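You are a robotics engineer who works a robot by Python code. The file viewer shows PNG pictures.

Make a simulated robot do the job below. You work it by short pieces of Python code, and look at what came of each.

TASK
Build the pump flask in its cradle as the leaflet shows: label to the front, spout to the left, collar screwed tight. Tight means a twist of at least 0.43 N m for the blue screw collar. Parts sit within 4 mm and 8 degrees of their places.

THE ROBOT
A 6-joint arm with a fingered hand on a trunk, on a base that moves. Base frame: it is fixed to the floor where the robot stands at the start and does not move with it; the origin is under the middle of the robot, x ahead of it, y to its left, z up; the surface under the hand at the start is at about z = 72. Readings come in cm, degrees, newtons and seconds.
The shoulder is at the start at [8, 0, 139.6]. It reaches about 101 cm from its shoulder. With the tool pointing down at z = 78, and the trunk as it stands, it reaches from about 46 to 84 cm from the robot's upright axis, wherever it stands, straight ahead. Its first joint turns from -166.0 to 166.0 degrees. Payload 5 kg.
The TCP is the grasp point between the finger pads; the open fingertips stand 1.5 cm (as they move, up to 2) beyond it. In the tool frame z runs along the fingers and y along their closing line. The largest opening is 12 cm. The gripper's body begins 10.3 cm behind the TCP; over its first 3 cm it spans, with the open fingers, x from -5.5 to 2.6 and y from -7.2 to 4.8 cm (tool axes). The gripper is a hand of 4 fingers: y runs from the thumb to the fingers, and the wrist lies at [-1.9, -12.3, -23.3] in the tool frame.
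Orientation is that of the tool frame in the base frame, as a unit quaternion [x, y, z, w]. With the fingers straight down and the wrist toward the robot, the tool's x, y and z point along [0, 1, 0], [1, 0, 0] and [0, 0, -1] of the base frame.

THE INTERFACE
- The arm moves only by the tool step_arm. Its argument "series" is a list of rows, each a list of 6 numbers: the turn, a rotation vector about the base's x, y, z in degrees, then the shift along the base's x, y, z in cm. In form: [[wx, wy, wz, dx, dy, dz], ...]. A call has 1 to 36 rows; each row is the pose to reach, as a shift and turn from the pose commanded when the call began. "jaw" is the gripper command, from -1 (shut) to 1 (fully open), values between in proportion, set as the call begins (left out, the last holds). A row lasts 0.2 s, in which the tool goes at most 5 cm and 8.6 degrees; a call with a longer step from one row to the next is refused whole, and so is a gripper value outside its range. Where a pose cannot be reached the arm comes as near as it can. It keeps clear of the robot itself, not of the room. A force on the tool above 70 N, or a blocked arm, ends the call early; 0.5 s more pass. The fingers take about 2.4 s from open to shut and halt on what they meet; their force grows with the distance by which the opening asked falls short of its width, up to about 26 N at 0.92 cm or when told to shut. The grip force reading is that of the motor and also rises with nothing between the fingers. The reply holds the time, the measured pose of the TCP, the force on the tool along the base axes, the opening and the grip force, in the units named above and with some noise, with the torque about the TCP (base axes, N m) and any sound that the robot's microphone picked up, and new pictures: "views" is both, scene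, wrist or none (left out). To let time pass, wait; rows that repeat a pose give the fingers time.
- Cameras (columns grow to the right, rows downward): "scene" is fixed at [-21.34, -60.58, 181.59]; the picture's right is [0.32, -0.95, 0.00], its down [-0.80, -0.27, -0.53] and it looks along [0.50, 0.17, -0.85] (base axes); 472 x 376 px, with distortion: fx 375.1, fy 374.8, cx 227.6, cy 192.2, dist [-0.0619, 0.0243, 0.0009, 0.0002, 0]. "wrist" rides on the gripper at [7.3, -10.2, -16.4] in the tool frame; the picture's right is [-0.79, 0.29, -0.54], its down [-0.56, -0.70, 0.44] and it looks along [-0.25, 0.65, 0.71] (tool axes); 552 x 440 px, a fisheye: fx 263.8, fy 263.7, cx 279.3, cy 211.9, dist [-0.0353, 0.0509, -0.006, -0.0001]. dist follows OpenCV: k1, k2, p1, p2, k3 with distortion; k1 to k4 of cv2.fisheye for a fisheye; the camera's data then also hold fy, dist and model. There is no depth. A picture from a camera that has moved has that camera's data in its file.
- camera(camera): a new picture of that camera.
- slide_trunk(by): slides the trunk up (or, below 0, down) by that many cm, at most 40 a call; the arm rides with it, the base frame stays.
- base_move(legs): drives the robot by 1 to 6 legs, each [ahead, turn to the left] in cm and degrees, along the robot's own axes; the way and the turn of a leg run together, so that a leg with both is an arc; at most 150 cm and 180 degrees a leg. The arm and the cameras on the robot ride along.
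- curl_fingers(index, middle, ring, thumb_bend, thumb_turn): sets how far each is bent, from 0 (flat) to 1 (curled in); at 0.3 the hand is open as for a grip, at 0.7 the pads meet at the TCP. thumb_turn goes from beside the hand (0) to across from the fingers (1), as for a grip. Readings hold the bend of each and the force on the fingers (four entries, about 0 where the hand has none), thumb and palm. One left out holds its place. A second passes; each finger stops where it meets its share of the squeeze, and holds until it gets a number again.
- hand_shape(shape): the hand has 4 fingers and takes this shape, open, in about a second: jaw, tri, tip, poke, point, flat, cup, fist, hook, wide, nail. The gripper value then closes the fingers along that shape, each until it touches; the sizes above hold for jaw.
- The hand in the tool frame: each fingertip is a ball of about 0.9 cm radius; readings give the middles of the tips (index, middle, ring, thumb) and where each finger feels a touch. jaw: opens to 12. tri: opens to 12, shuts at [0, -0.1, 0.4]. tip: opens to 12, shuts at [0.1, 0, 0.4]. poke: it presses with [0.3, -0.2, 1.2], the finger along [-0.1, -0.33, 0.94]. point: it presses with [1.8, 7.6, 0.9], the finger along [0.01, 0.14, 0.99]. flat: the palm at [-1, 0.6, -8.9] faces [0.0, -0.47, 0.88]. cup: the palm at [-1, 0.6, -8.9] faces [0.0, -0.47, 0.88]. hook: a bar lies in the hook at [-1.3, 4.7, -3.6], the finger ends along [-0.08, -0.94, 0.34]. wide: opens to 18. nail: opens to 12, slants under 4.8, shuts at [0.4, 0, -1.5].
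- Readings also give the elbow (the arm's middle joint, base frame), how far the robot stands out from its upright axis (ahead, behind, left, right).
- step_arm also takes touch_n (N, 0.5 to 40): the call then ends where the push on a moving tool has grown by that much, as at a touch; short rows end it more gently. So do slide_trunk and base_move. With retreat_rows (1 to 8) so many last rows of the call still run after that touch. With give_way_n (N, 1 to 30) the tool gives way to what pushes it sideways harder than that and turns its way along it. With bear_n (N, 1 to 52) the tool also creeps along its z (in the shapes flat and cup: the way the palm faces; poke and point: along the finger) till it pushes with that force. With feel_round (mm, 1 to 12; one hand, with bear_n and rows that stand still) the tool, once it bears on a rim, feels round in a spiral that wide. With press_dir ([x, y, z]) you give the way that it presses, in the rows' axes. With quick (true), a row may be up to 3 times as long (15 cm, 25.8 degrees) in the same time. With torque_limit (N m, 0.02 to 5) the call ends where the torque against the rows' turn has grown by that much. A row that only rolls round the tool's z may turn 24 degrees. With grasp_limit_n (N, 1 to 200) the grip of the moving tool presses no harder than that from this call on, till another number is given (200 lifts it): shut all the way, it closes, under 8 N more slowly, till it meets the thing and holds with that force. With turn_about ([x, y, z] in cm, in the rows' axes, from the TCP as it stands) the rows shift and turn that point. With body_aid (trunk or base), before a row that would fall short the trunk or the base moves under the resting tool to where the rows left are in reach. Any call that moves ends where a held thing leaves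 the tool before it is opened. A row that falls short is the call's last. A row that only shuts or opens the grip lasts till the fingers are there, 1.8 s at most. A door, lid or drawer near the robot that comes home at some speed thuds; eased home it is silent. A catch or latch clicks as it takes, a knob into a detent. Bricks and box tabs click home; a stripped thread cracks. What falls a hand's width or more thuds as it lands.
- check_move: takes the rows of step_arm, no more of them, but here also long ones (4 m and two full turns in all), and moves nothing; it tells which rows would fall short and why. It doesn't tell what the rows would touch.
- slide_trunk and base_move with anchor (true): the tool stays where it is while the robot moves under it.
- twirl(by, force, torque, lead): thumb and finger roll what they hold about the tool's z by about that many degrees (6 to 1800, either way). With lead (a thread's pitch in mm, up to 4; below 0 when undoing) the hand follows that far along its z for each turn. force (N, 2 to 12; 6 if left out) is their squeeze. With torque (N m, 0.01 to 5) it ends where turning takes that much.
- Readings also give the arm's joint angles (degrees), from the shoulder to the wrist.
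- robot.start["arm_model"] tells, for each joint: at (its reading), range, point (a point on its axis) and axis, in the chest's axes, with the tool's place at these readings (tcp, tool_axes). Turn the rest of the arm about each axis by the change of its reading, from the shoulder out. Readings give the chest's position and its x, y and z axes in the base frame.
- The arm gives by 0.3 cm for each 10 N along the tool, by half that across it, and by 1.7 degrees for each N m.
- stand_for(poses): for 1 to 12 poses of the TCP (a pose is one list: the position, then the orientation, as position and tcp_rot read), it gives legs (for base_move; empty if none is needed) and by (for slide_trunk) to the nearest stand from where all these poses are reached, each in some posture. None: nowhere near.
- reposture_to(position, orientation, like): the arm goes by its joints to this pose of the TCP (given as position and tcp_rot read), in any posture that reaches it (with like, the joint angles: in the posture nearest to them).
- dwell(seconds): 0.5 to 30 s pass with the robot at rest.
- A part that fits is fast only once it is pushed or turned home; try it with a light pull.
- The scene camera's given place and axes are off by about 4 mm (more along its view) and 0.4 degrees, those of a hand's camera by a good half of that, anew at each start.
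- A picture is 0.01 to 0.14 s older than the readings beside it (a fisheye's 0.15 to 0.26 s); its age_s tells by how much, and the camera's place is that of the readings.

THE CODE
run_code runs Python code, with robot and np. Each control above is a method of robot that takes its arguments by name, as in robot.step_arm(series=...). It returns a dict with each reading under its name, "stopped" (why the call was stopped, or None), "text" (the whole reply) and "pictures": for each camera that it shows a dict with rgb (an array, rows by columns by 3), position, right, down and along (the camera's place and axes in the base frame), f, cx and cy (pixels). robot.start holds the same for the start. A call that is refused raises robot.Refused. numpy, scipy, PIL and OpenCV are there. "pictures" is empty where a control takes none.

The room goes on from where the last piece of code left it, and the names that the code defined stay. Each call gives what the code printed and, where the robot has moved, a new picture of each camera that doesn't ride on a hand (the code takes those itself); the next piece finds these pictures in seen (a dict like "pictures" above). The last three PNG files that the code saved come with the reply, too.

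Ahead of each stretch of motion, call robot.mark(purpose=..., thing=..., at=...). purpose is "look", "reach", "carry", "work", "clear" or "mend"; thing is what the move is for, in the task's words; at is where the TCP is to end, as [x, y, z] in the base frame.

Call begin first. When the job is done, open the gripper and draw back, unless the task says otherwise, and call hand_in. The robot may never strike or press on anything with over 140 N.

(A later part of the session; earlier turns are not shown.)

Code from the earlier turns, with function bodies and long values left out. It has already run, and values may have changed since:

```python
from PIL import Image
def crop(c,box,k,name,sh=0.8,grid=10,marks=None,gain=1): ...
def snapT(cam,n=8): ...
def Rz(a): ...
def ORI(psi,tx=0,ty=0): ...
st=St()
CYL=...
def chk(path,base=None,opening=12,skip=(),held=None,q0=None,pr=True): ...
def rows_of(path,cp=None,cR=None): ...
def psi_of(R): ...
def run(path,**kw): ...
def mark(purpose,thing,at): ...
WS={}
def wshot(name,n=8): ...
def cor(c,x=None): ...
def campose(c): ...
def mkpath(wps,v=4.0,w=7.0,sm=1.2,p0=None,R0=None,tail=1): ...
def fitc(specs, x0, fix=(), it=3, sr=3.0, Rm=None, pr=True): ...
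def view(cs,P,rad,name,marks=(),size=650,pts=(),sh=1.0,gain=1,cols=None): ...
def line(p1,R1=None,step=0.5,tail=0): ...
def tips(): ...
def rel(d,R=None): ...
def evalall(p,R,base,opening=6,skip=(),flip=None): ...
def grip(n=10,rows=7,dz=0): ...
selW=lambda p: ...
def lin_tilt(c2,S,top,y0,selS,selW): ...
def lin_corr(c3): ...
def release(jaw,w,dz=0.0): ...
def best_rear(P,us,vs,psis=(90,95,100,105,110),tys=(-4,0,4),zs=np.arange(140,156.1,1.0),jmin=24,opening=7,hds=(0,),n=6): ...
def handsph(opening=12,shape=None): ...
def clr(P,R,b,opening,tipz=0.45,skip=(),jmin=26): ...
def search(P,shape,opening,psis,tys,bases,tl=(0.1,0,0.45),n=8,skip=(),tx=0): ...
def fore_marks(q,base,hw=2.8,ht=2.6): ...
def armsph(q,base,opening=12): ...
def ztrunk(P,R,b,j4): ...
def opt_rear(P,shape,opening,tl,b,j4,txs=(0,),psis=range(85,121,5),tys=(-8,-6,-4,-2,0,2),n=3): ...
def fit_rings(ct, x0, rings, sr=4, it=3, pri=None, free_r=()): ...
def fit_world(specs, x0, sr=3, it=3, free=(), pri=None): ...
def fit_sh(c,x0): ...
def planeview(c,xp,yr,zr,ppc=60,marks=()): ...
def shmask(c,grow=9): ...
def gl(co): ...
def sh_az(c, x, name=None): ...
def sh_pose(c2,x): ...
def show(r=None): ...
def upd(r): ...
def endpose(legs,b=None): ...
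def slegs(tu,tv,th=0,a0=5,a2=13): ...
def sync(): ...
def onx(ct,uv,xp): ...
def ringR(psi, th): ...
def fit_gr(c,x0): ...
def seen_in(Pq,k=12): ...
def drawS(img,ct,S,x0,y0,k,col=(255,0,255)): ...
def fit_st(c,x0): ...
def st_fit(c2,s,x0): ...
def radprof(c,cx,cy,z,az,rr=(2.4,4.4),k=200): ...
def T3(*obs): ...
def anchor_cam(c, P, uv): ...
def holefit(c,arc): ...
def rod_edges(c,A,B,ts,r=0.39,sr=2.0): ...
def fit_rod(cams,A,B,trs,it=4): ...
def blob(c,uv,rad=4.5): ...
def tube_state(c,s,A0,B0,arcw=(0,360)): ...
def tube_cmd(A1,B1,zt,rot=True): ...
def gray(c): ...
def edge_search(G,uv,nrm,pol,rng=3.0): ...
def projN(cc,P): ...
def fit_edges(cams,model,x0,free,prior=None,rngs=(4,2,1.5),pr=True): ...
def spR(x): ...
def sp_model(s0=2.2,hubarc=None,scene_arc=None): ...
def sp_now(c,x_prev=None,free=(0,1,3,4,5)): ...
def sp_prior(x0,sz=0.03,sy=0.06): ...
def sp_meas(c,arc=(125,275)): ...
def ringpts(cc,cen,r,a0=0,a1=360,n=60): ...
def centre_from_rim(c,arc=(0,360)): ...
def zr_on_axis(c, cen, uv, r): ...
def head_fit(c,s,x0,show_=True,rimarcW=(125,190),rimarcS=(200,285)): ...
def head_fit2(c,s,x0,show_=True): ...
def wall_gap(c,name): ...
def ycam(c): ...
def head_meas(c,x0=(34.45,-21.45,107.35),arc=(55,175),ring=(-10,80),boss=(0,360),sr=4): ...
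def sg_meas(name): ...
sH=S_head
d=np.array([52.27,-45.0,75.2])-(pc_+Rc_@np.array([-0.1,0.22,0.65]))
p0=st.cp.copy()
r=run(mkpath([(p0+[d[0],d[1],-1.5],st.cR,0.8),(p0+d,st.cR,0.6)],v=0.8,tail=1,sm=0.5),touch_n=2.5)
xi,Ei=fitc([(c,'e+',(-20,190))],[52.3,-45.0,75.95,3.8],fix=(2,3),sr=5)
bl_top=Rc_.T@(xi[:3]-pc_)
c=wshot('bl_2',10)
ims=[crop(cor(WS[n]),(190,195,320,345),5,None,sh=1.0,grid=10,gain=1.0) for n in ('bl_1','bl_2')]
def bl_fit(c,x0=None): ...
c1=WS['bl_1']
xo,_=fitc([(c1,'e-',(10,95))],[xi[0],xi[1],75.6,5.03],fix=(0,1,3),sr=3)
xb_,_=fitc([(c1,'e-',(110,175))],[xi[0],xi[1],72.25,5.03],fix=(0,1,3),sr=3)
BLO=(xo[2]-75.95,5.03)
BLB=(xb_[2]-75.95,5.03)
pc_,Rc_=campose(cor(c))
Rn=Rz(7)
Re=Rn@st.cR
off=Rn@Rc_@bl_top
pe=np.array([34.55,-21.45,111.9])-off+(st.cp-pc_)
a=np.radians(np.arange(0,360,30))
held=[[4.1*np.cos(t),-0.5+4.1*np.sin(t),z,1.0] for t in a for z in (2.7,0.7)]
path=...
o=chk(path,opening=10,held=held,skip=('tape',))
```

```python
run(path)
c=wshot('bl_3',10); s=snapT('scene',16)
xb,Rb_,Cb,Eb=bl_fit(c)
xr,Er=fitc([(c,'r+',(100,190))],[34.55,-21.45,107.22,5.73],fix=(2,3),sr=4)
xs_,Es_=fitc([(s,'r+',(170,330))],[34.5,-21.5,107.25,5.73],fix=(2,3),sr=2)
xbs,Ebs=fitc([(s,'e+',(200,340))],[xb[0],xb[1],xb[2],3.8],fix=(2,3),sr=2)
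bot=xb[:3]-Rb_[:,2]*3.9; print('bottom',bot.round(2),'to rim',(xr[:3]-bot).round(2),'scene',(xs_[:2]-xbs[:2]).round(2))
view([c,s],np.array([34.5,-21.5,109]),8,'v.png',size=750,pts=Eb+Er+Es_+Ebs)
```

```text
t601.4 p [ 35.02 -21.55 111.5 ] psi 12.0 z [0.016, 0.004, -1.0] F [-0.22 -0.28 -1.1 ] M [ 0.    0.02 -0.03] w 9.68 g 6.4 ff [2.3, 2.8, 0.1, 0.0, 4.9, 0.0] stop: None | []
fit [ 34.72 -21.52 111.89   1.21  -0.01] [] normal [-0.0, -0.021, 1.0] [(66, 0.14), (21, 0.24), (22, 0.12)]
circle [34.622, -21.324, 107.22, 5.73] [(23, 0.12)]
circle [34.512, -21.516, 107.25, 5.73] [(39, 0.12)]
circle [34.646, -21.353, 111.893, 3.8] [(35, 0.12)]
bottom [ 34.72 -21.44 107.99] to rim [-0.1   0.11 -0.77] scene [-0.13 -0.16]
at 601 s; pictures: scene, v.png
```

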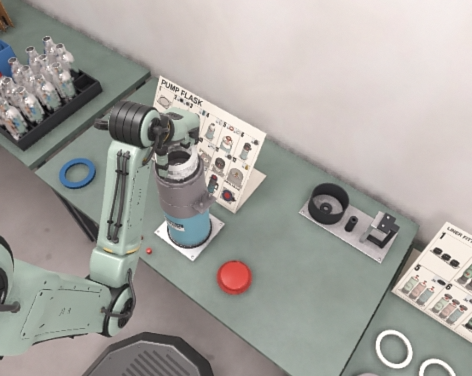

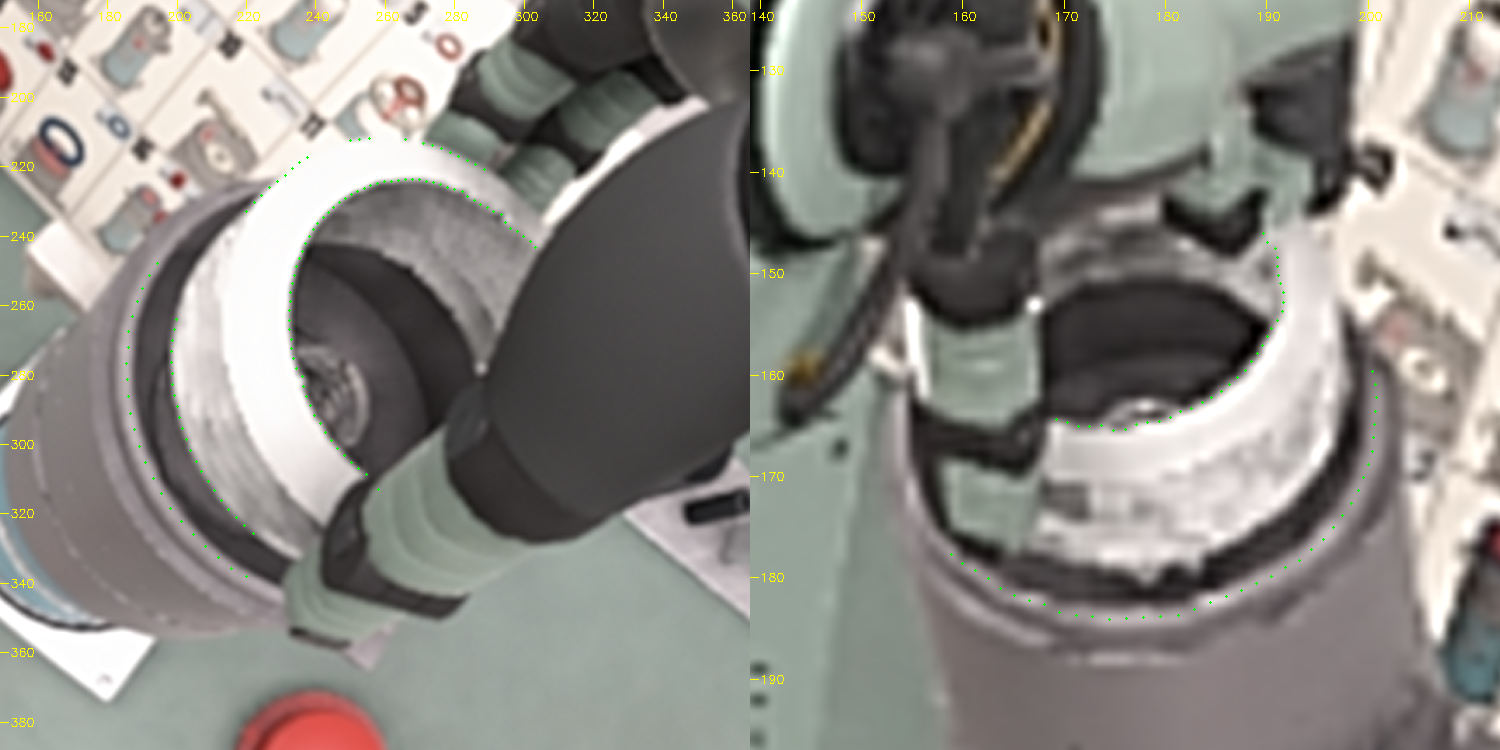

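```python
p0=st.cp.copy(); z0=st.p[2]
path=[(p0+np.array([-0.1,0.0,-z]),st.cR) for z in (0.3,0.7,1.1,1.5,1.9,2.2,2.4,2.55,2.7,2.85,3.0,3.15,3.3,3.45)]
r=run(path,touch_n=2.2); print('sank',z0-st.p[2],st.r.get('touch'))
c=wshot('bl_4',10); s=snapT('scene',16)
def bl_fit2(c,x0=None):
    pc_,Rc_=campose(cor(c)); x0=np.r_[pc_+Rc_@bl_top,0,0] if x0 is None else x0; a=psi_of(Rc_)-5
    return fit_world([(c,0,3.8,'e+',(a-20,a+190)),(c,BLO[0],BLO[1],'e-',(a+10,a+170))],x0,sr=3,pri=lambda x:[(x[2]-x0[2])/0.1,x[3]/1,x[4]/1])
xb,Rb_,Cb,Eb=bl_fit2(c)
xr,Er=fitc([(c,'r+',(70,190))],[34.55,-21.45,107.22,5.73],fix=(2,3),sr=3)
xs_,Es_=fitc([(s,'r+',(210,330))],[34.5,-21.5,107.25,5.73],fix=(2,3),sr=1.5)
xbs,Ebs=fitc([(s,'e+',(200,340))],[xb[0],xb[1],xb[2],3.8],fix=(2,3),sr=2)
print('to rim',(xr[:3]-xb[:3]).round(2),'scene',(np.array([34.51,-21.51])-xbs[:2]).round(2))
view([c,s],np.array([34.5,-21.5,108]),8,'v.png',size=750,pts=Eb+Er+Es_+Ebs)
```

```text
t604.5 p [ 35.12 -21.35 108.7 ] psi 12.0 z [0.019, 0.001, -1.0] F [0.  0.  0.4] M [ 0.03 -0.06 -0.01] w 9.68 g 6.5 ff [2.4, 3.8, 0.0, 0.0, 5.1, 0.1] stop: stopped in row 13: the force on the tool changed by as much as was asked; the commanded pose now lies on the row's line, as far along as the tool got | []
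sank 2.799999999999997 [[0.96, 4.18, 0.49], [-1.16, 4.38, 0.77], None, [0.1, -5.61, -0.27]]
fit [ 34.48 -21.37 109.35   0.58   0.14] [] normal [0.002, -0.01, 1.0] [(67, 0.24), (48, 0.53)]
circle [34.611, -21.389, 107.22, 5.73] [(29, 0.16)]
circle [34.404, -21.582, 107.25, 5.73] [(30, 0.09)]
circle [34.406, -21.352, 109.353, 3.8] [(35, 0.12)]
to rim [ 0.13 -0.01 -2.13] scene [ 0.1  -0.16]
at 604 s; pictures: scene, v.png
```

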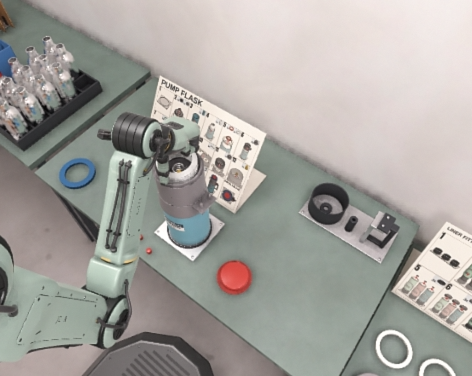

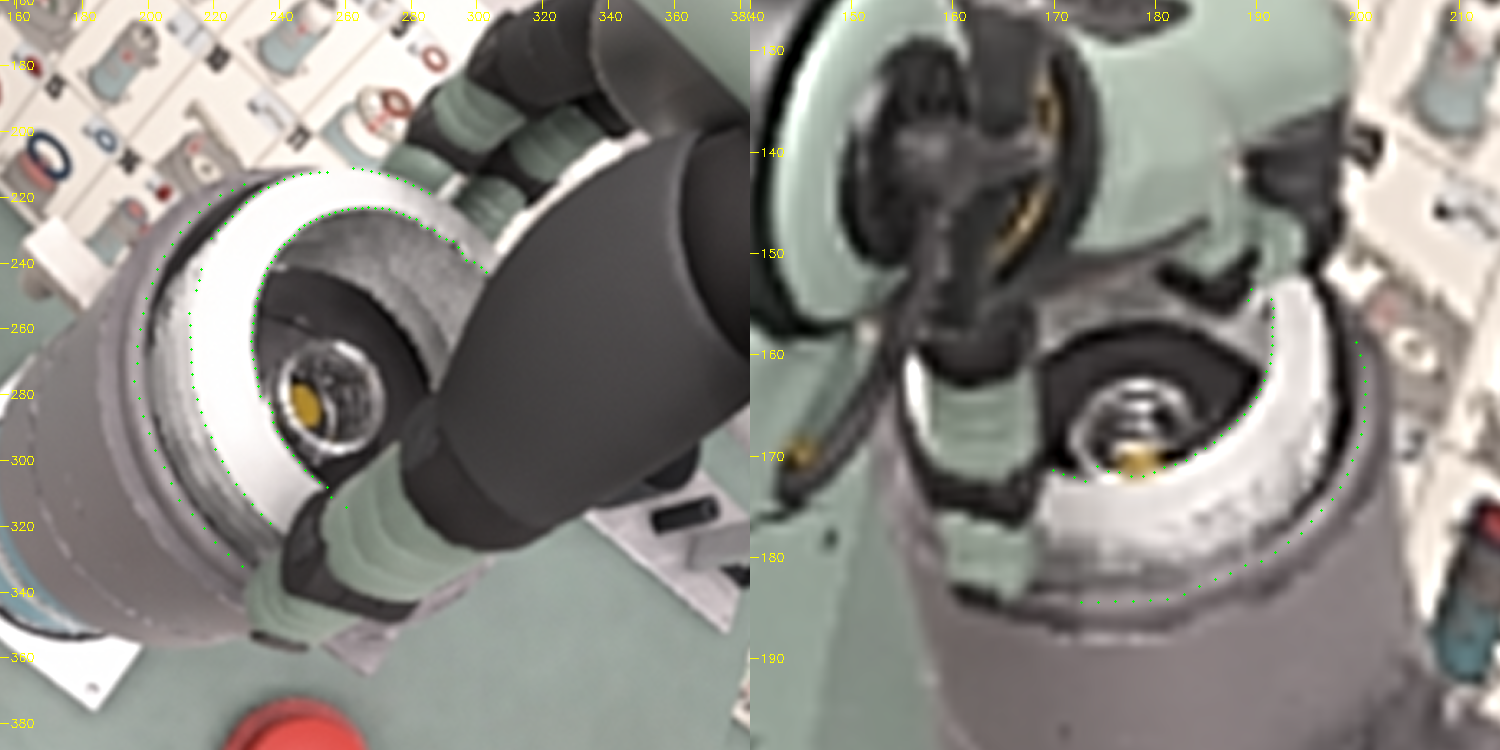

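```python
run([rel([0.1,-0.05,0.1])]*2)
mark('clear','bellows',[35.2,-21.4,111])
run([rel([0,0,0])]*4,jaw=0.85); print(st.r['gripper_width'],st.r['finger forces'])
c=wshot('bl_5',10); s=snapT('scene',16)
xr,Er=fitc([(c,'r+',(70,190))],[34.55,-21.45,107.22,5.73],fix=(2,3),sr=3)
xi,Ei=fitc([(c,'e+',(-20,190))],[xr[0],xr[1],105.9,3.8],fix=(2,3),sr=5)
xi2,_=fitc([(c,'e+',(-20,190))],xi,fix=(3,),sr=3)
xs_,Es_=fitc([(s,'r+',(210,330))],[34.5,-21.5,107.25,5.73],fix=(2,3),sr=1.5)
xbs,Ebs=fitc([(s,'e+',(200,420))],[34.5,-21.5,105.95,3.8],fix=(2,3),sr=2.5)
view([c,s],np.array([34.5,-21.5,106]),8,'v.png',size=750,pts=Ei+Er+Es_+Ebs)
```

```text
t604.9 p [ 35.01 -21.21 108.76] psi 12.0 z [0.016, 0.004, -1.0] F [0.89 0.5  0.6 ] M [-0.02  0.03  0.  ] w 9.67 g 6.0 ff [2.7, 2.7, 0.0, 0.1, 5.0, 0.1] stop: None | []
t606.9 p [ 35.   -21.22 108.78] psi 12.0 z [0.016, 0.004, -1.0] F [ 0.22 -0.03  0.3 ] M [0.04 0.01 0.  ] w 11.12 g 0.1 ff [0.0, 0.0, 0.0, 0.0, 0.1, 0.0] stop: None | []
11.12 [0.0, 0.0, 0.0, 0.0, 0.1, 0.0]
circle [34.431, -21.372, 107.22, 5.73] [(30, 0.26)]
circle [34.611, -21.333, 105.9, 3.8] [(53, 0.13)]
circle [34.619, -21.334, 105.882, 3.8] [(53, 0.13)]
circle [34.449, -21.548, 107.25, 5.73] [(28, 0.19)]
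circle [34.621, -21.226, 105.95, 3.8] [(52, 0.15)]
at 607 s; pictures: scene, v.png
```

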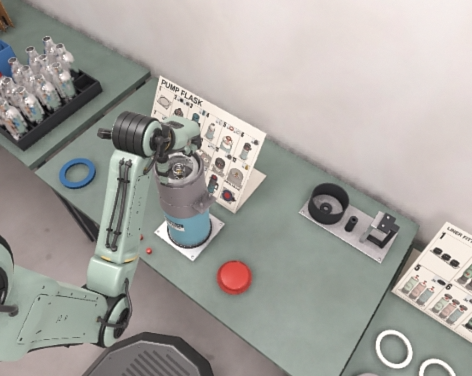

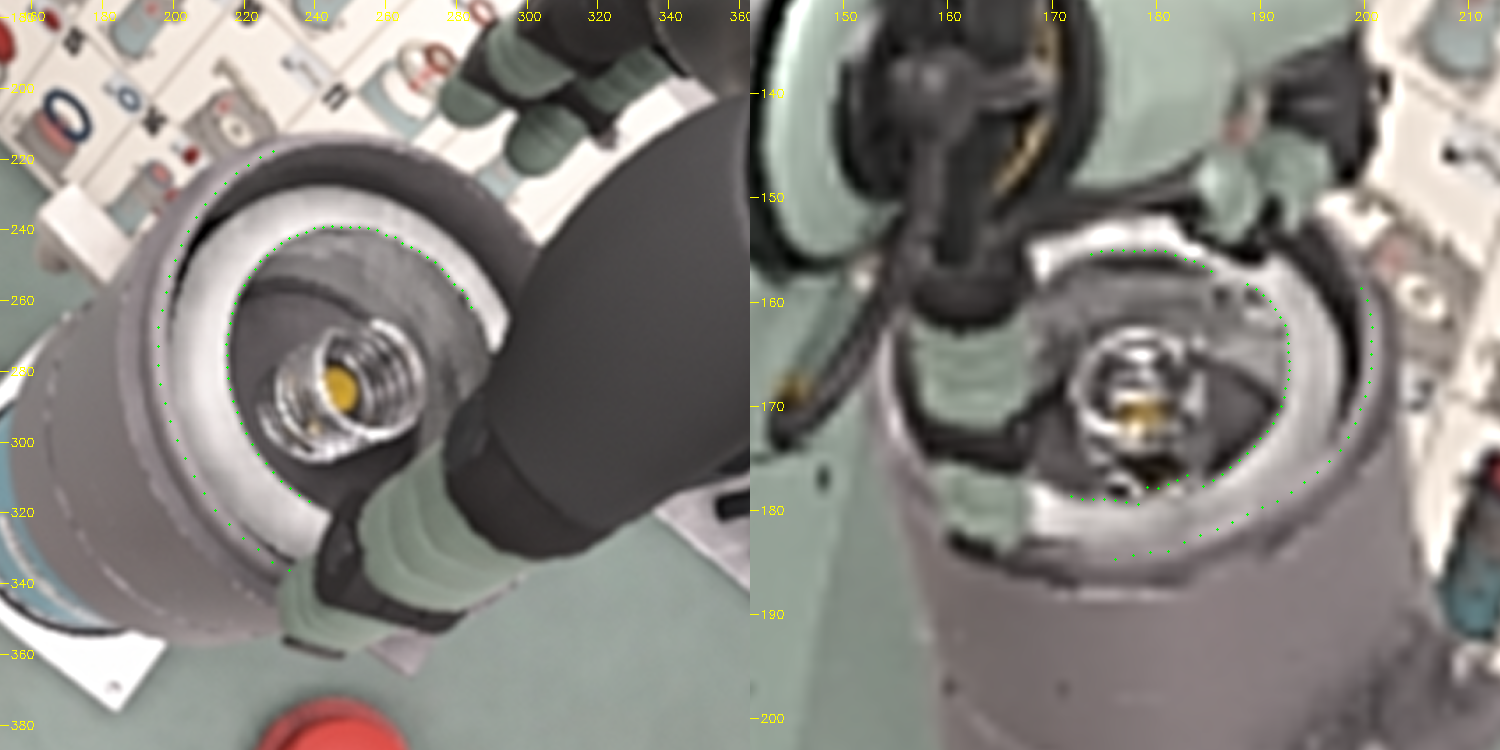

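```python
c=wshot('bl_6',24); s=snapT('scene',30)
xsp,Esp=fitc([(c,'r+',(0,360))],[34.5,-21.4,105.75,1.42],fix=(2,3),sr=3)
xsp2,Esp2=fitc([(s,'r+',(0,360))],[34.5,-21.5,105.75,1.42],fix=(2,3),sr=1.5)
xi,Ei=fitc([(c,'e+',(-20,190))],[xr[0],xr[1],105.95,3.8],fix=(2,3),sr=5)
xl,El=fitc([(c,'e+',(-30,55))],[xi[0],xi[1],102.05,3.8],fix=(0,1,3),sr=4)
xbs,Ebs=fitc([(s,'e+',(200,420))],[34.5,-21.5,105.95,3.8],fix=(2,3),sr=2.5)
P=ringpts(cor(c),[xsp[0],xsp[1],102.0],3.41,-60,100,30)
view([c],np.array([34.5,-21.5,104]),4.2,'v.png',size=1000,pts=Ei+Esp+El+[(c,P)],gain=2.2)
```

```text
circle [34.51, -21.442, 105.75, 1.42] [(86, 0.14)]
circle [34.553, -21.49, 105.75, 1.42] [(87, 0.13)]
circle [34.585, -21.329, 105.95, 3.8] [(53, 0.13)]
circle [34.585, -21.329, 101.914, 3.8] [(22, 0.31)]
circle [34.611, -21.226, 105.95, 3.8] [(53, 0.14)]
at 607 s; pictures: v.png
```

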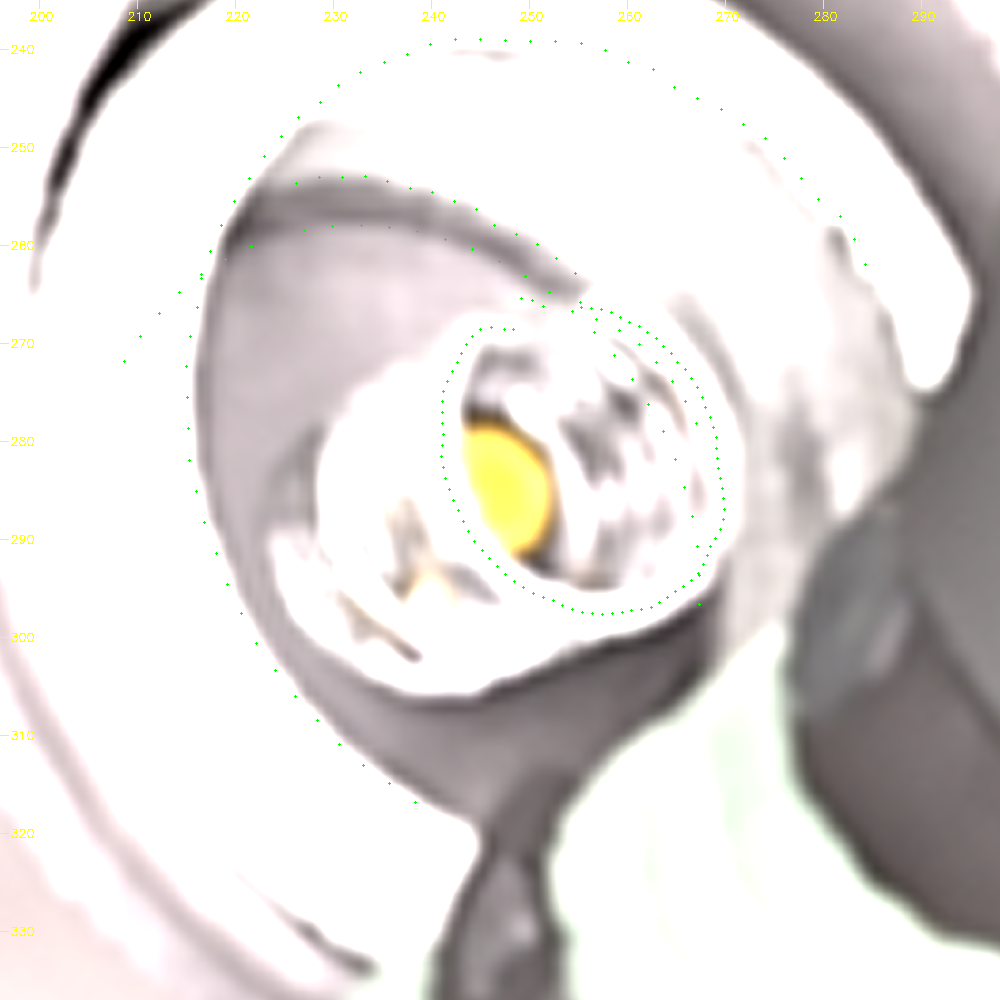

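```python
def rcam(c):
    im=c['rgb'].astype(float); Y=np.clip((im[...,0]-(im[...,1]+im[...,2])/2)/(im.sum(2)/3+10)*120+40,0,255); d=dict(c); d['rgb']=np.dstack([Y]*3); return d
print(seen_in(np.array([29.2,-43.2,74.]),60))
Cs=[rcam(WS['jk_c']),rcam(WS['plate_set']),rcam(WS['hd_done']),rcam(sH),rcam(WS['plate_done'])]
xf,Ef=fitc([(Cs[0],'e-',(190,390)),(Cs[1],'e-',(20,190)),(Cs[2],'e-',(10,200)),(Cs[3],'e-',(110,320)),(Cs[4],'e-',(90,190))],[29.2,-43.2,72.8,5.35],sr=4)
xc,Ec=fitc([(WS['jk_c'],'e-',(230,350)),(WS['plate_set'],'e-',(50,150)),(WS['hd_done'],'e-',(50,160)),(sH,'e-',(0,360)),(WS['plate_done'],'e-',(70,150))],[xf[0],xf[1],74.6,4.15],sr=4)
ims=[]
for c_ in (WS['jk_c'],WS['plate_set'],WS['hd_done'],WS['plate_done']):
    cc=cor(c_); P=np.vstack([ringpts(cc,xf[:3],xf[3],n=50),ringpts(cc,xc[:3],xc[3],n=50),ringpts(cc,[xc[0],xc[1],xf[2]+0.15],xc[3],n=25)])
    view([c_],np.array([29.2,-43.2,73.5]),6.5,'tmp.png',size=650,pts=[(c_,P)]); ims.append(np.array(Image.open('tmp.png')))
Image.fromarray(np.vstack([np.hstack(ims[:2]),np.hstack(ims[2:])])).save('tmp.png')
```

```text
[(36, 'plate_set', 27, 96), (36, 'sh_h', 53, -43), (37, 'sh_f', 54, -42), (37, 'sh_l', 53, -42), (37, 'sh_l2', 53, -42), (38, 'plate_cr', 33, 96), (40, 'jk_c', 53, -70), (41, 'plate_done', 39, 98), (43, 'L1', 31, 80), (43, 'jk_l', 56, -70), (44, 'jk_h', 58, -70), (48, 'jk_p3', 46, 91), (48, 'ln_p4', 53, 103), (48, 'or_done', 56, 104), (48, 'or_p3', 56, 104), (48, 'or_p4', 56, 104), (48, 'wr_p2', 50, 97), (48, 'wr_p3', 49, 97), (49, 'jk_p2', 47, 91), (49, 'ln_p2', 54, 103), (49, 'ln_p3', 54, 103), (49, 'or_p2', 57, 104), (50, 'or_p', 58, 103), (50, 'st_t4', 58, 106), (50, 'st_t5', 58, 105), (51, 'st_p2', 59, 105), (51, 'st_r', 59, 105), (51, 'st_t3', 59, 103), (51, 't12', 57, 104), (52, 'sp_6', 57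, 102), (52, 'st_done', 65, 76), (52, 'st_p', 59, 104), (52, 'st_t', 60, 104), (52, 'st_t2', 59, 104), (53, 'ln_done', 57, 103), (53, 'sp_5', 57, 102), (53, 't11', 58, 103), (53, 't13', 58, 104), (53, 'vl_7', 60, 109), (53, 'vl_8', 59, 109), (53, 'vl_9', 59, 109), (53, 'wr_p', 54, 98), (54, 'sp_4', 57, 102), (54, 'sp_4b', 57, 102), (54, 'wr_done', 55, 97), (55, 'hd_8', 58, 102), (55, 'hd_9', 59, 102), (55, 'sg_6', 60, 106), (55, 'sp_3', 58, 102), (55, 'vl_10', 60, 108), (56, 'L0', 26, 80), (56, 'hd_5', 59, 102), (56, 'hd_6', 59, 102), (56, 'hd_7', 59, 103), (56, 'sg_5', 61, 106), (56, 'vl_5', 75, 118), (56, 'vl_6', 61, 109), (56, 'vl_done', 83, 128), (57, 'hd_4', 59, 101), (58, 'bl_4', 62, 103)]
circle [30.073, -42.747, 72.411, 5.253] [(41, 0.89), (43, 0.25), (48, 0.24), (53, 0.11), (25, 0.26)]
circle [30.025, -42.78, 74.389, 4.122] [(26, 0.99), (17, 0.99), (28, 0.44), (90, 0.15), (20, 0.37)]
at 607 s; pictures: tmp.png
```

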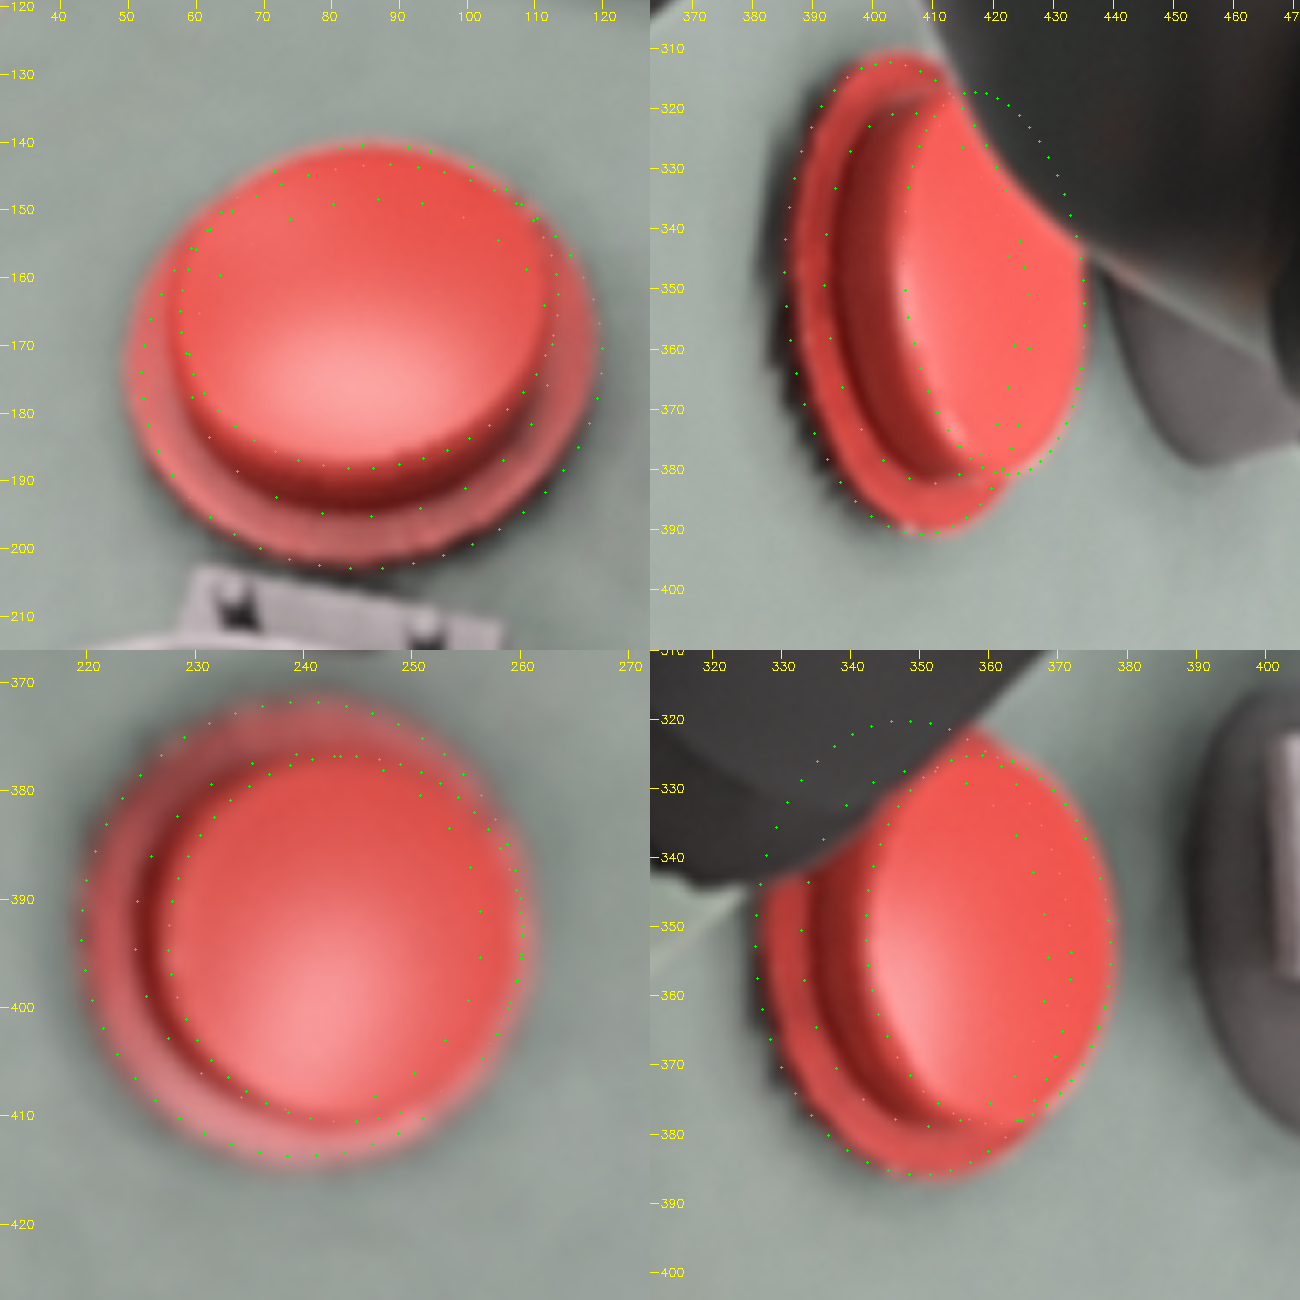

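```python
CYL.pop('tape',None); CYL['button']=[30.05,-42.77,5.3,74.7]
Rb=ORI(15,-1)
path=mkpath([(st.cp+[0,0,2.0],st.cR,1.5),(np.array([33,-30,111.5]),st.cR,3.5),(np.array([30.5,-41,106.]),Rb,4),(np.array([30.0,-42.9,90.]),Rb,4),(np.array([30.0,-42.8,77.8]),Rb,2)],v=4,tail=3)
o=chk(path,opening=10.2); print(o['Q'][::4].round(0))
```

```text
rows 24 bad [] col 2.7 maxdq 6.8 qend [ 20. -10.   0.  90.  28. -52. -48.] 
   [(('hand', 'flask'), (0.3, 0)), (('hand', 'button'), (1.8, 20)), (('hand', 'table'), (4.4, 20)), (('hand', 'bracket'), (4.9, 9)), (('hand', 'spout'), (9.9, 0))]
[[ -20.    5.    0.  129.   -4.  -97.    5.]
 [ -10.    4.    0.  136.    2. -101.   -2.]
 [  14.   -5.    0.  133.   18.  -93.  -23.]
 [  20.  -11.    0.  114.   23.  -72.  -37.]
 [  20.  -11.    0.   99.   26.  -58.  -44.]
 [  20.  -10.    0.   90.   28.  -52.  -48.]]
at 607 s; pictures: none, as the robot has not moved
```

```python
for ps in (15,30,45):
    Rb=ORI(ps,-1)
    path=mkpath([(st.cp+[0,0,2.0],st.cR,1.5),(np.array([33.5,-30,111.5]),ORI(12+(ps-12)*0.3,-1),3.5),(np.array([31.5,-41,106.]),Rb,4),(np.array([30.3,-42.9,90.]),Rb,4),(np.array([30.0,-42.8,77.8]),Rb,2)],v=4,tail=3)
    o=chk(path,opening=10.2); print(robot.check_move(series=rows_of(path))['text'][:200])
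    print(evalall(np.array([34.5,-21.5,112]),Rb,st.base,9,('flask',))[:1])
```

```text
rows 24 bad [] col 2.9 maxdq 6.6 qend [ 20. -10.   0.  90.  28. -52. -48.] 
   [(('hand', 'flask'), (0.3, 0)), (('hand', 'button'), (1.8, 20)), (('hand', 'table'), (4.4, 20)), (('hand', 'bracket'), (5.0, 9)), (('hand', 'spout'), (9.9, 0))]
every row is in reach
fingertips at the last pose, as now bent (base frame): [[21.7, -49.2, 77.4], [21.5, -51.4, 77.3], [14.1, -53.3, 84.3], [8.6, -49.6, 77.4]]
[{'q': array([ -19.,    8.,    0.,  133.,   -2., -103.,    2.]), 'arm': 24.1, 'ak': 'bracket', 'hand': 11.8, 'hk': 'spout', 'col': 6.6, 'jm': 12}]
rows 24 bad [] col 5.3 maxdq 8.3 qend [ 24.  -6.   0.  87.  35. -62. -67.] 
   [(('hand', 'flask'), (0.3, 0)), (('hand', 'button'), (1.8, 20)), (('hand', 'bracket'), (3.5, 10)), (('hand', 'table'), (4.4, 20)), (('hand', 'spout'), (9.9, 0))]
every row is in reach
fingertips at the last pose, as now bent (base frame): [[21.2, -47.6, 77.4], [21.7, -49.7, 77.3], [15.0, -53.4, 84.3], [8.7, -51.4, 77.4]]
[{'q': array([ -14.,    9.,    0.,  131.,   11., -103.,  -11.]), 'arm': 23.3, 'ak': 'bracket', 'hand': 11.1, 'hk': 'spout', 'col': 6.7, 'jm': 12}]
rows 24 bad [] col 5.9 maxdq 10.2 qend [ 25.  -1.   0.  82.  38. -71. -81.] 
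   [(('hand', 'flask'), (0.3, 0)), (('hand', 'button'), (1.8, 20)), (('hand', 'bracket'), (2.4, 10)), (('hand', 'table'), (4.4, 20)), (('hand', 'spout'), (9.9, 0))]
every row is in reach
fingertips at the last pose, as now bent (base frame): [[20.4, -46.1, 77.4], [21.4, -48.1, 77.3], [15.9, -53.4, 84.3], [9.3, -53.0, 77.4]]
[{'q': array([  -9.,   11.,    0.,  128.,   23., -106.,  -24.]), 'arm': 22.2, 'ak': 'bracket', 'hand': 10.6, 'hk': 'spout', 'col': 6.8, 'jm': 9}]
at 607 s; pictures: scene
```

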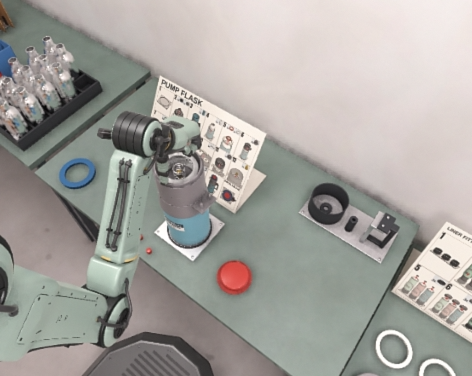

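```python
Rb=ORI(28,-1)
run(mkpath([(st.cp+[0,0,2.2],st.cR,1.2)],v=1.2,tail=0,sm=0.3))
mark('reach','button',[30.05,-42.8,74.3])
path=mkpath([(np.array([33.5,-30,112.]),ORI(17,-1),3.5),(np.array([31.,-42.5,107.]),Rb,4),(np.array([30.1,-43.3,92.]),Rb,4),(np.array([30.0,-42.8,77.8]),Rb,2)],v=4,tail=3)
o=chk(path,opening=10.2)
run(path,jaw=0.68)
c=wshot('bt_0',10); s=snapT('scene',16); T=tips()
S_bell=s
xf,Ef=fitc([(rcam(c),'e-',(70,215))],[30.05,-42.77,72.41,5.25],fix=(2,),sr=5)
xc,Ec=fitc([(c,'e-',(110,215)),(rcam(c),'e-',(0,50))],[xf[0],xf[1],74.39,4.12],fix=(2,),sr=4)
view([c],np.array([30.05,-42.8,73.5]),7,'v.png',size=850,pts=[(c,Ef[0][1]),(c,Ec[0][1]),(c,Ec[1][1])])
view([s],np.array([34.5,-21.5,106]),7,'v2.png',size=600)
```

```text
t608.0 p [ 35.05 -21.51 110.86] psi 12.0 z [0.016, 0.004, -1.0] F [ 0.41 -0.29  0.  ] M [-0.01  0.01 -0.01] w 11.12 g 0.1 ff [0.0, 0.0, 0.0, 0.1, 0.1, 0.0] stop: None | []
rows 24 bad [] col 4.9 maxdq 7.6 qend [ 23.  -6.   0.  87.  34. -60. -65.] 
   [(('hand', 'button'), (1.8, 20)), (('hand', 'flask'), (2.4, 0)), (('hand', 'bracket'), (4.3, 23)), (('hand', 'table'), (4.4, 20)), (('hand', 'spout'), (11.7, 0))]
t612.8 p [ 29.86 -42.9   77.66] psi 28.1 z [0.011, 0.011, -1.0] F [ 0.79 -0.16 -0.2 ] M [0.   0.   0.01] w 9.88 g 0.0 ff [0.1, 0.0, 0.0, 0.1, 0.0, 0.0] stop: None | []
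tips tool [[1.12, 5.98, 0.49], [-1.14, 5.87, 0.53], [-3.34, -0.83, -6.56], [0.09, -6.04, 0.28]]
tips world [[34.57, -39.08, 77.31], [35.54, -41.13, 77.27], [30.59, -46.3, 84.24], [24.46, -45.66, 77.34]]
circle [30.041, -42.772, 72.41, 5.407] [(37, 0.13)]
circle [29.936, -42.748, 74.39, 4.046] [(27, 0.12), (13, 0.14)]
at 613 s; pictures: scene, v.png, v2.png
```

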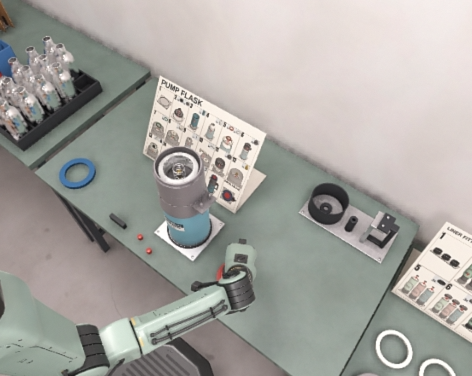

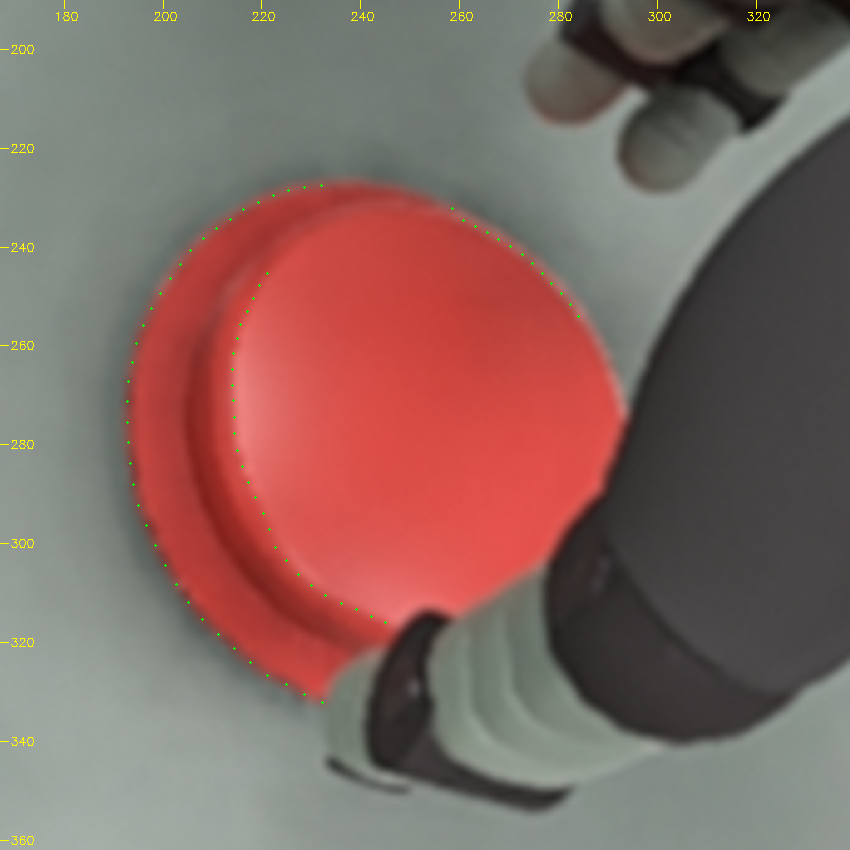

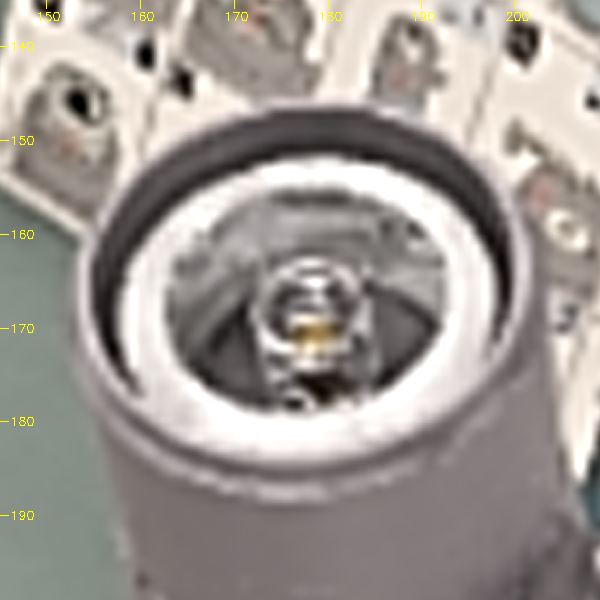

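```python
pc_,Rc_=campose(cor(c)); d=np.array([29.97,-42.76,73.7])-(pc_+Rc_@np.array([-0.08,0.15,0.65])); print(d)
p0=st.cp.copy()
r=run(mkpath([(p0+[d[0],d[1],-1.5],st.cR,0.8),(p0+d,st.cR,0.5)],v=0.8,tail=1,sm=0.5),touch_n=2.2,jaw=0.58)
T=tips(); print(st.r.get('touch'))
if r['stopped']: run([rel([0,0,0.15])])
grip(6,rows=6)
c=wshot('bt_1',10); pc_,Rc_=campose(cor(c))
view([c],np.array([30.05,-42.8,73.5]),7,'v.png',size=850)
```

```text
[ 0.12  0.17 -3.54]
t615.0 p [ 30.04 -42.7   74.24] psi 28.1 z [0.011, 0.011, -1.0] F [-0.13 -0.57 -0.4 ] M [-0.02 -0.07  0.02] w 9.44 g 0.1 ff [0.0, 0.0, 0.0, 0.1, 0.0, 0.0] stop: None | []
tips tool [[1.14, 5.6, 0.56], [-1.13, 5.6, 0.52], [-3.34, -0.83, -6.56], [0.03, -5.76, 0.31]]
tips world [[34.48, -38.98, 73.73], [35.55, -40.98, 73.77], [30.84, -46.04, 80.74], [24.98, -45.32, 73.8]]
None
t617.1 p [ 30.06 -42.69  74.25] psi 28.1 z [0.015, 0.009, -1.0] F [-0.03  0.73  0.7 ] M [ 0.03 -0.    0.01] w 8.15 g 6.0 ff [2.9, 3.4, 0.1, 0.0, 6.2, 0.0] stop: None | []
tips tool [[1.1, 4.94, 0.48], [-1.14, 5.28, 0.54], [-3.34, -0.6, -7.54], [-0.05, -4.98, 0.26]]
tips world [[33.93, -39.32, 73.82], [35.29, -41.14, 73.76], [31.03, -45.93, 81.74], [25.73, -45.02, 73.87]]
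touch [[0.95, 4.18, 0.47], [-0.53, 5.26, 1.48], None, [-0.07, -4.31, 0.43]] meanF [0.08, 0.06, 0.23]
at 617 s; pictures: scene, v.png
```

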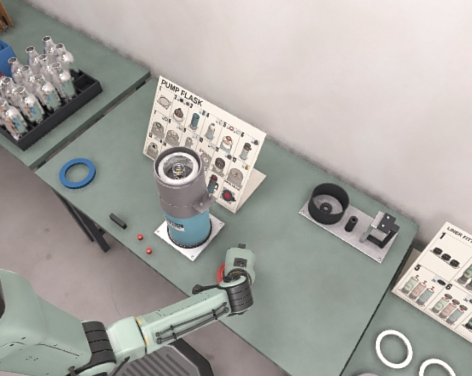

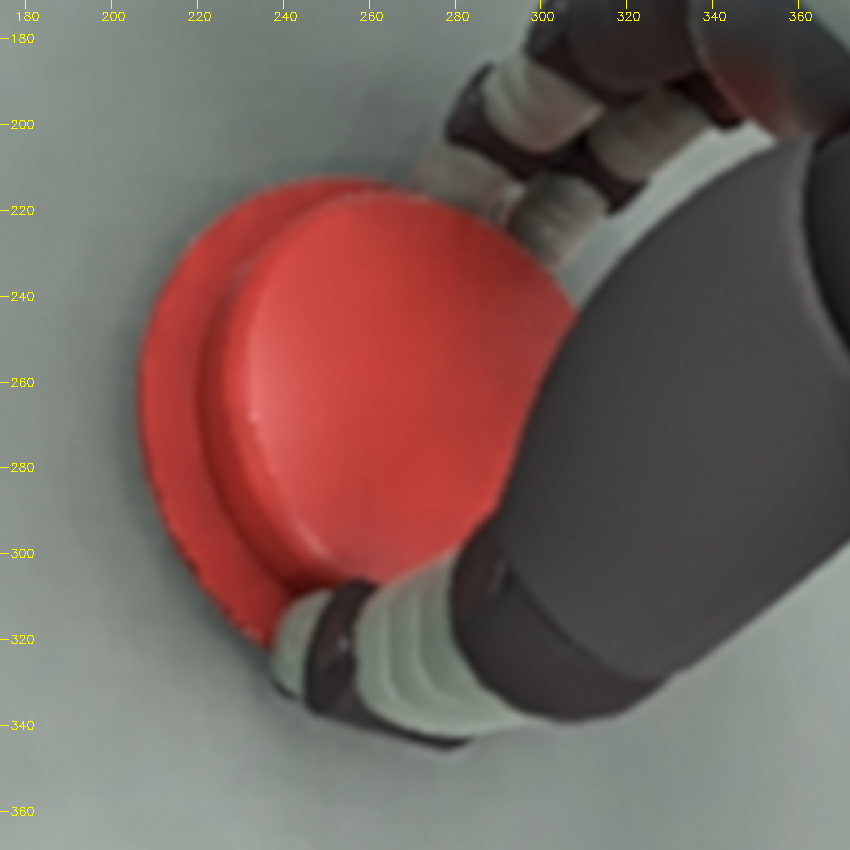

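```python
xf,Ef=fitc([(rcam(c),'e-',(75,195))],[30.05,-42.77,72.55,5.37],fix=(2,3),sr=5)
xc,Ec=fitc([(rcam(c),'e-',(5,60))],[xf[0],xf[1],74.3,4.1],fix=(0,1,3),sr=4)
xw,Ew=fitc([(c,'r-',(120,200))],[xf[0],xf[1],72.9,4.15],fix=(0,1,3),sr=4)
bt_t=Rc_.T@(xf[:3]-pc_); print(bt_t.round(2))
BTC=(xc[2]-72.55,4.1); BTW=(xw[2]-72.55,4.15)
def bt_fit(c,x0=None):
    pc_,Rc_=campose(cor(c)); x0=np.r_[pc_+Rc_@bt_t,0,0] if x0 is None else x0; a=psi_of(Rc_)-28; cr=rcam(c)
    return fit_world([(cr,0,5.37,'e-',(a+75,a+195)),(cr,BTC[0],BTC[1],'e-',(a+5,a+60)),(c,BTW[0],BTW[1],'r-',(a+120,a+200))],x0,sr=3.5,pri=lambda x:[(x[2]-x0[2])/0.1])
bt_fit(c)
mark('carry','button',[34.6,-21.4,108.6])
run(line(st.cp+np.array([0,0,2.5]),step=0.4,tail=2)); T=tips(); print(st.r.get('touch'))
c=wshot('bt_2',10); bt_fit(c)
ims=[crop(cor(WS[n]),(195,195,320,335),5,None,sh=1.0,grid=10,gain=1.2) for n in ('bt_1','bt_2')]
Image.fromarray(np.hstack(ims)).save('v.png')
```

```text
circle [30.235, -42.612, 72.55, 5.37] [(30, 0.13)]
circle [30.235, -42.612, 74.332, 4.1] [(14, 0.37)]
circle [30.235, -42.612, 72.541, 4.15] [(20, 0.13)]
[-0.1   0.18  1.76]
fit [ 30.26 -42.59  72.51   0.35  -0.15] [] normal [-0.003, -0.006, 1.0] [(40, 0.12), (19, 0.3), (27, 0.12)]
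t619.1 p [ 29.89 -42.66  76.63] psi 28.1 z [0.011, 0.011, -1.0] F [-0.29 -0.09 -0.5 ] M [ 0.02 -0.03  0.02] w 8.14 g 6.0 ff [2.8, 3.4, 0.0, 0.0, 6.3, 0.0] stop: None | []
tips tool [[1.08, 4.81, 0.44], [-1.14, 5.28, 0.54], [-3.31, -0.57, -7.82], [-0.05, -4.98, 0.26]]
tips world [[33.7, -39.35, 76.27], [35.17, -41.08, 76.17], [30.93, -45.85, 84.43], [25.6, -44.97, 76.29]]
[[0.93, 4.13, 0.46], [-0.59, 5.28, 1.57], None, [-0.11, -4.32, 0.38]]
fit [ 30.21 -42.51  74.96   0.7   -0.86] [] normal [-0.015, -0.012, 1.0] [(41, 0.13), (19, 0.74), (27, 0.12)]
at 619 s; pictures: scene, v.png
```

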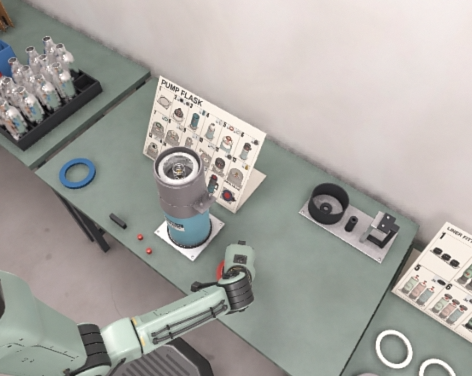

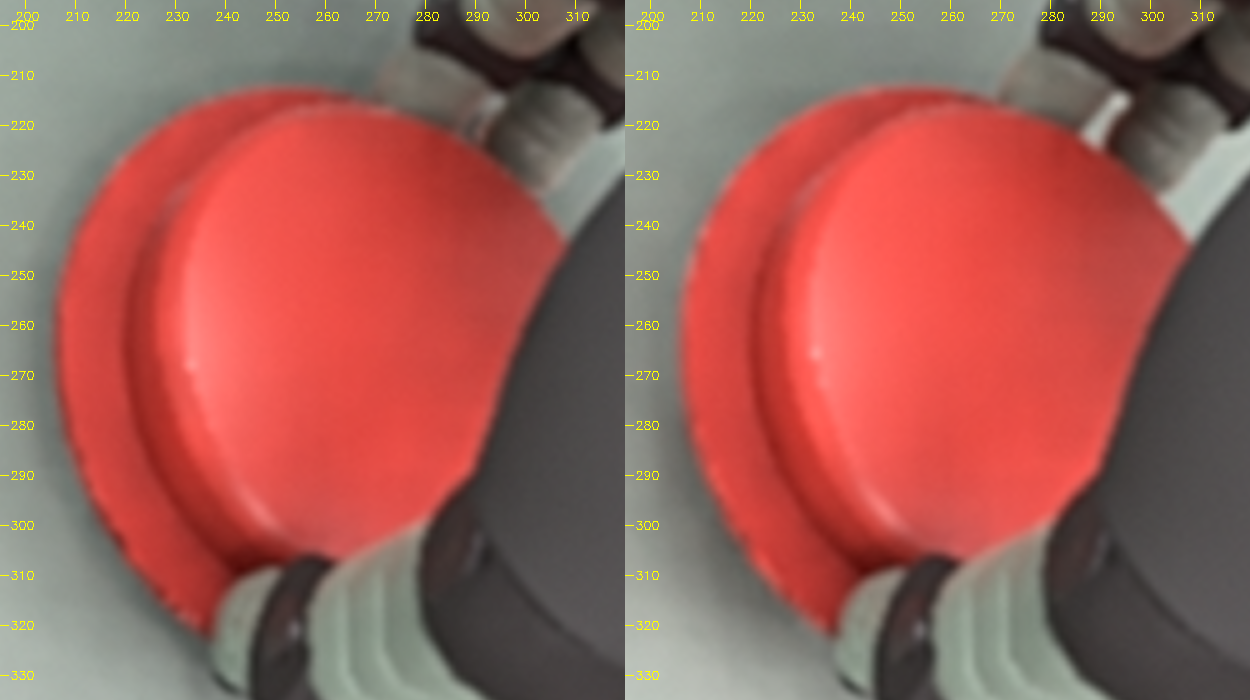

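```python
pc_,Rc_=campose(cor(c)); Rn=Rz(-13); Re=Rn@st.cR
off=Rn@Rc_@bt_t; pe=np.array([34.52,-21.42,108.1])-off+(st.cp-pc_); print(pe)
held=[[4.6*np.cos(t),4.6*np.sin(t),1.5,0.8] for t in a]
path=mkpath([(st.cp+[0,-0.5,12],st.cR,3),(np.array([31,-42,106.]),st.cR),(np.array([33,-32,112.]),Rz(-8)@st.cR),(pe+[-0.1,-1.0,1.6],Re,2),(pe,Re,0.8)],v=4,tail=3)
o=chk(path,opening=8.3,held=held,skip=('button',)); print(o['Q'][:,5].min())
if not o['bad'] and o['col']>2.5:
    run(path)
    c=wshot('bt_3',10); s=snapT('scene',16)
    xb,Rb_,Cb,Eb=bt_fit(c)
    xr,Er=fitc([(c,'r+',(100,190))],[34.55,-21.45,107.22,5.73],fix=(2,3),sr=3)
    xbs,Ebs=fitc([(rcam(s),'e-',(190,330))],[xb[0],xb[1],xb[2],5.37],fix=(2,3),sr=2)
    print('to rim',(xr[:3]-xb[:3]).round(2),'scene',(np.array([34.51,-21.51])-xbs[:2]).round(2))
    view([c,s],np.array([34.5,-21.5,108]),8,'v.png',size=750,pts=[(c,e) for _,e in Eb]+Er+[(s,Ebs[0][1])])
```

```text
[ 34.49 -21.47 109.86]
rows 26 bad [] col 5.0 maxdq 6.8 qend [-19.   5.   0. 131.  -2. -99.   2.] 
   [(('held', 'flask'), (0.2, 25)), (('hand', 'flask'), (1.2, 25)), (('held', 'table'), (2.8, 0)), (('hand', 'table'), (3.8, 0)), (('held', 'bracket'), (4.3, 8))]
-104.02907738165746
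t624.4 p [ 34.29 -21.53 109.72] psi 15.2 z [0.014, 0.009, -1.0] F [-0.22 -0.28  0.3 ] M [-0.01 -0.03  0.  ] w 7.96 g 5.5 ff [2.5, 3.2, 0.1, 0.0, 5.8, 0.1] stop: None | []
fit [ 34.45 -21.47 108.15   2.8    2.05] [] normal [0.036, -0.049, 0.998] [(40, 0.3), (19, 0.46), (27, 0.12)]
circle [34.525, -21.384, 107.22, 5.73] [(23, 0.25)]
circle [34.586, -21.355, 108.152, 5.37] [(33, 0.15)]
to rim [ 0.08  0.08 -0.93] scene [-0.08 -0.16]
at 624 s; pictures: scene, v.png
```

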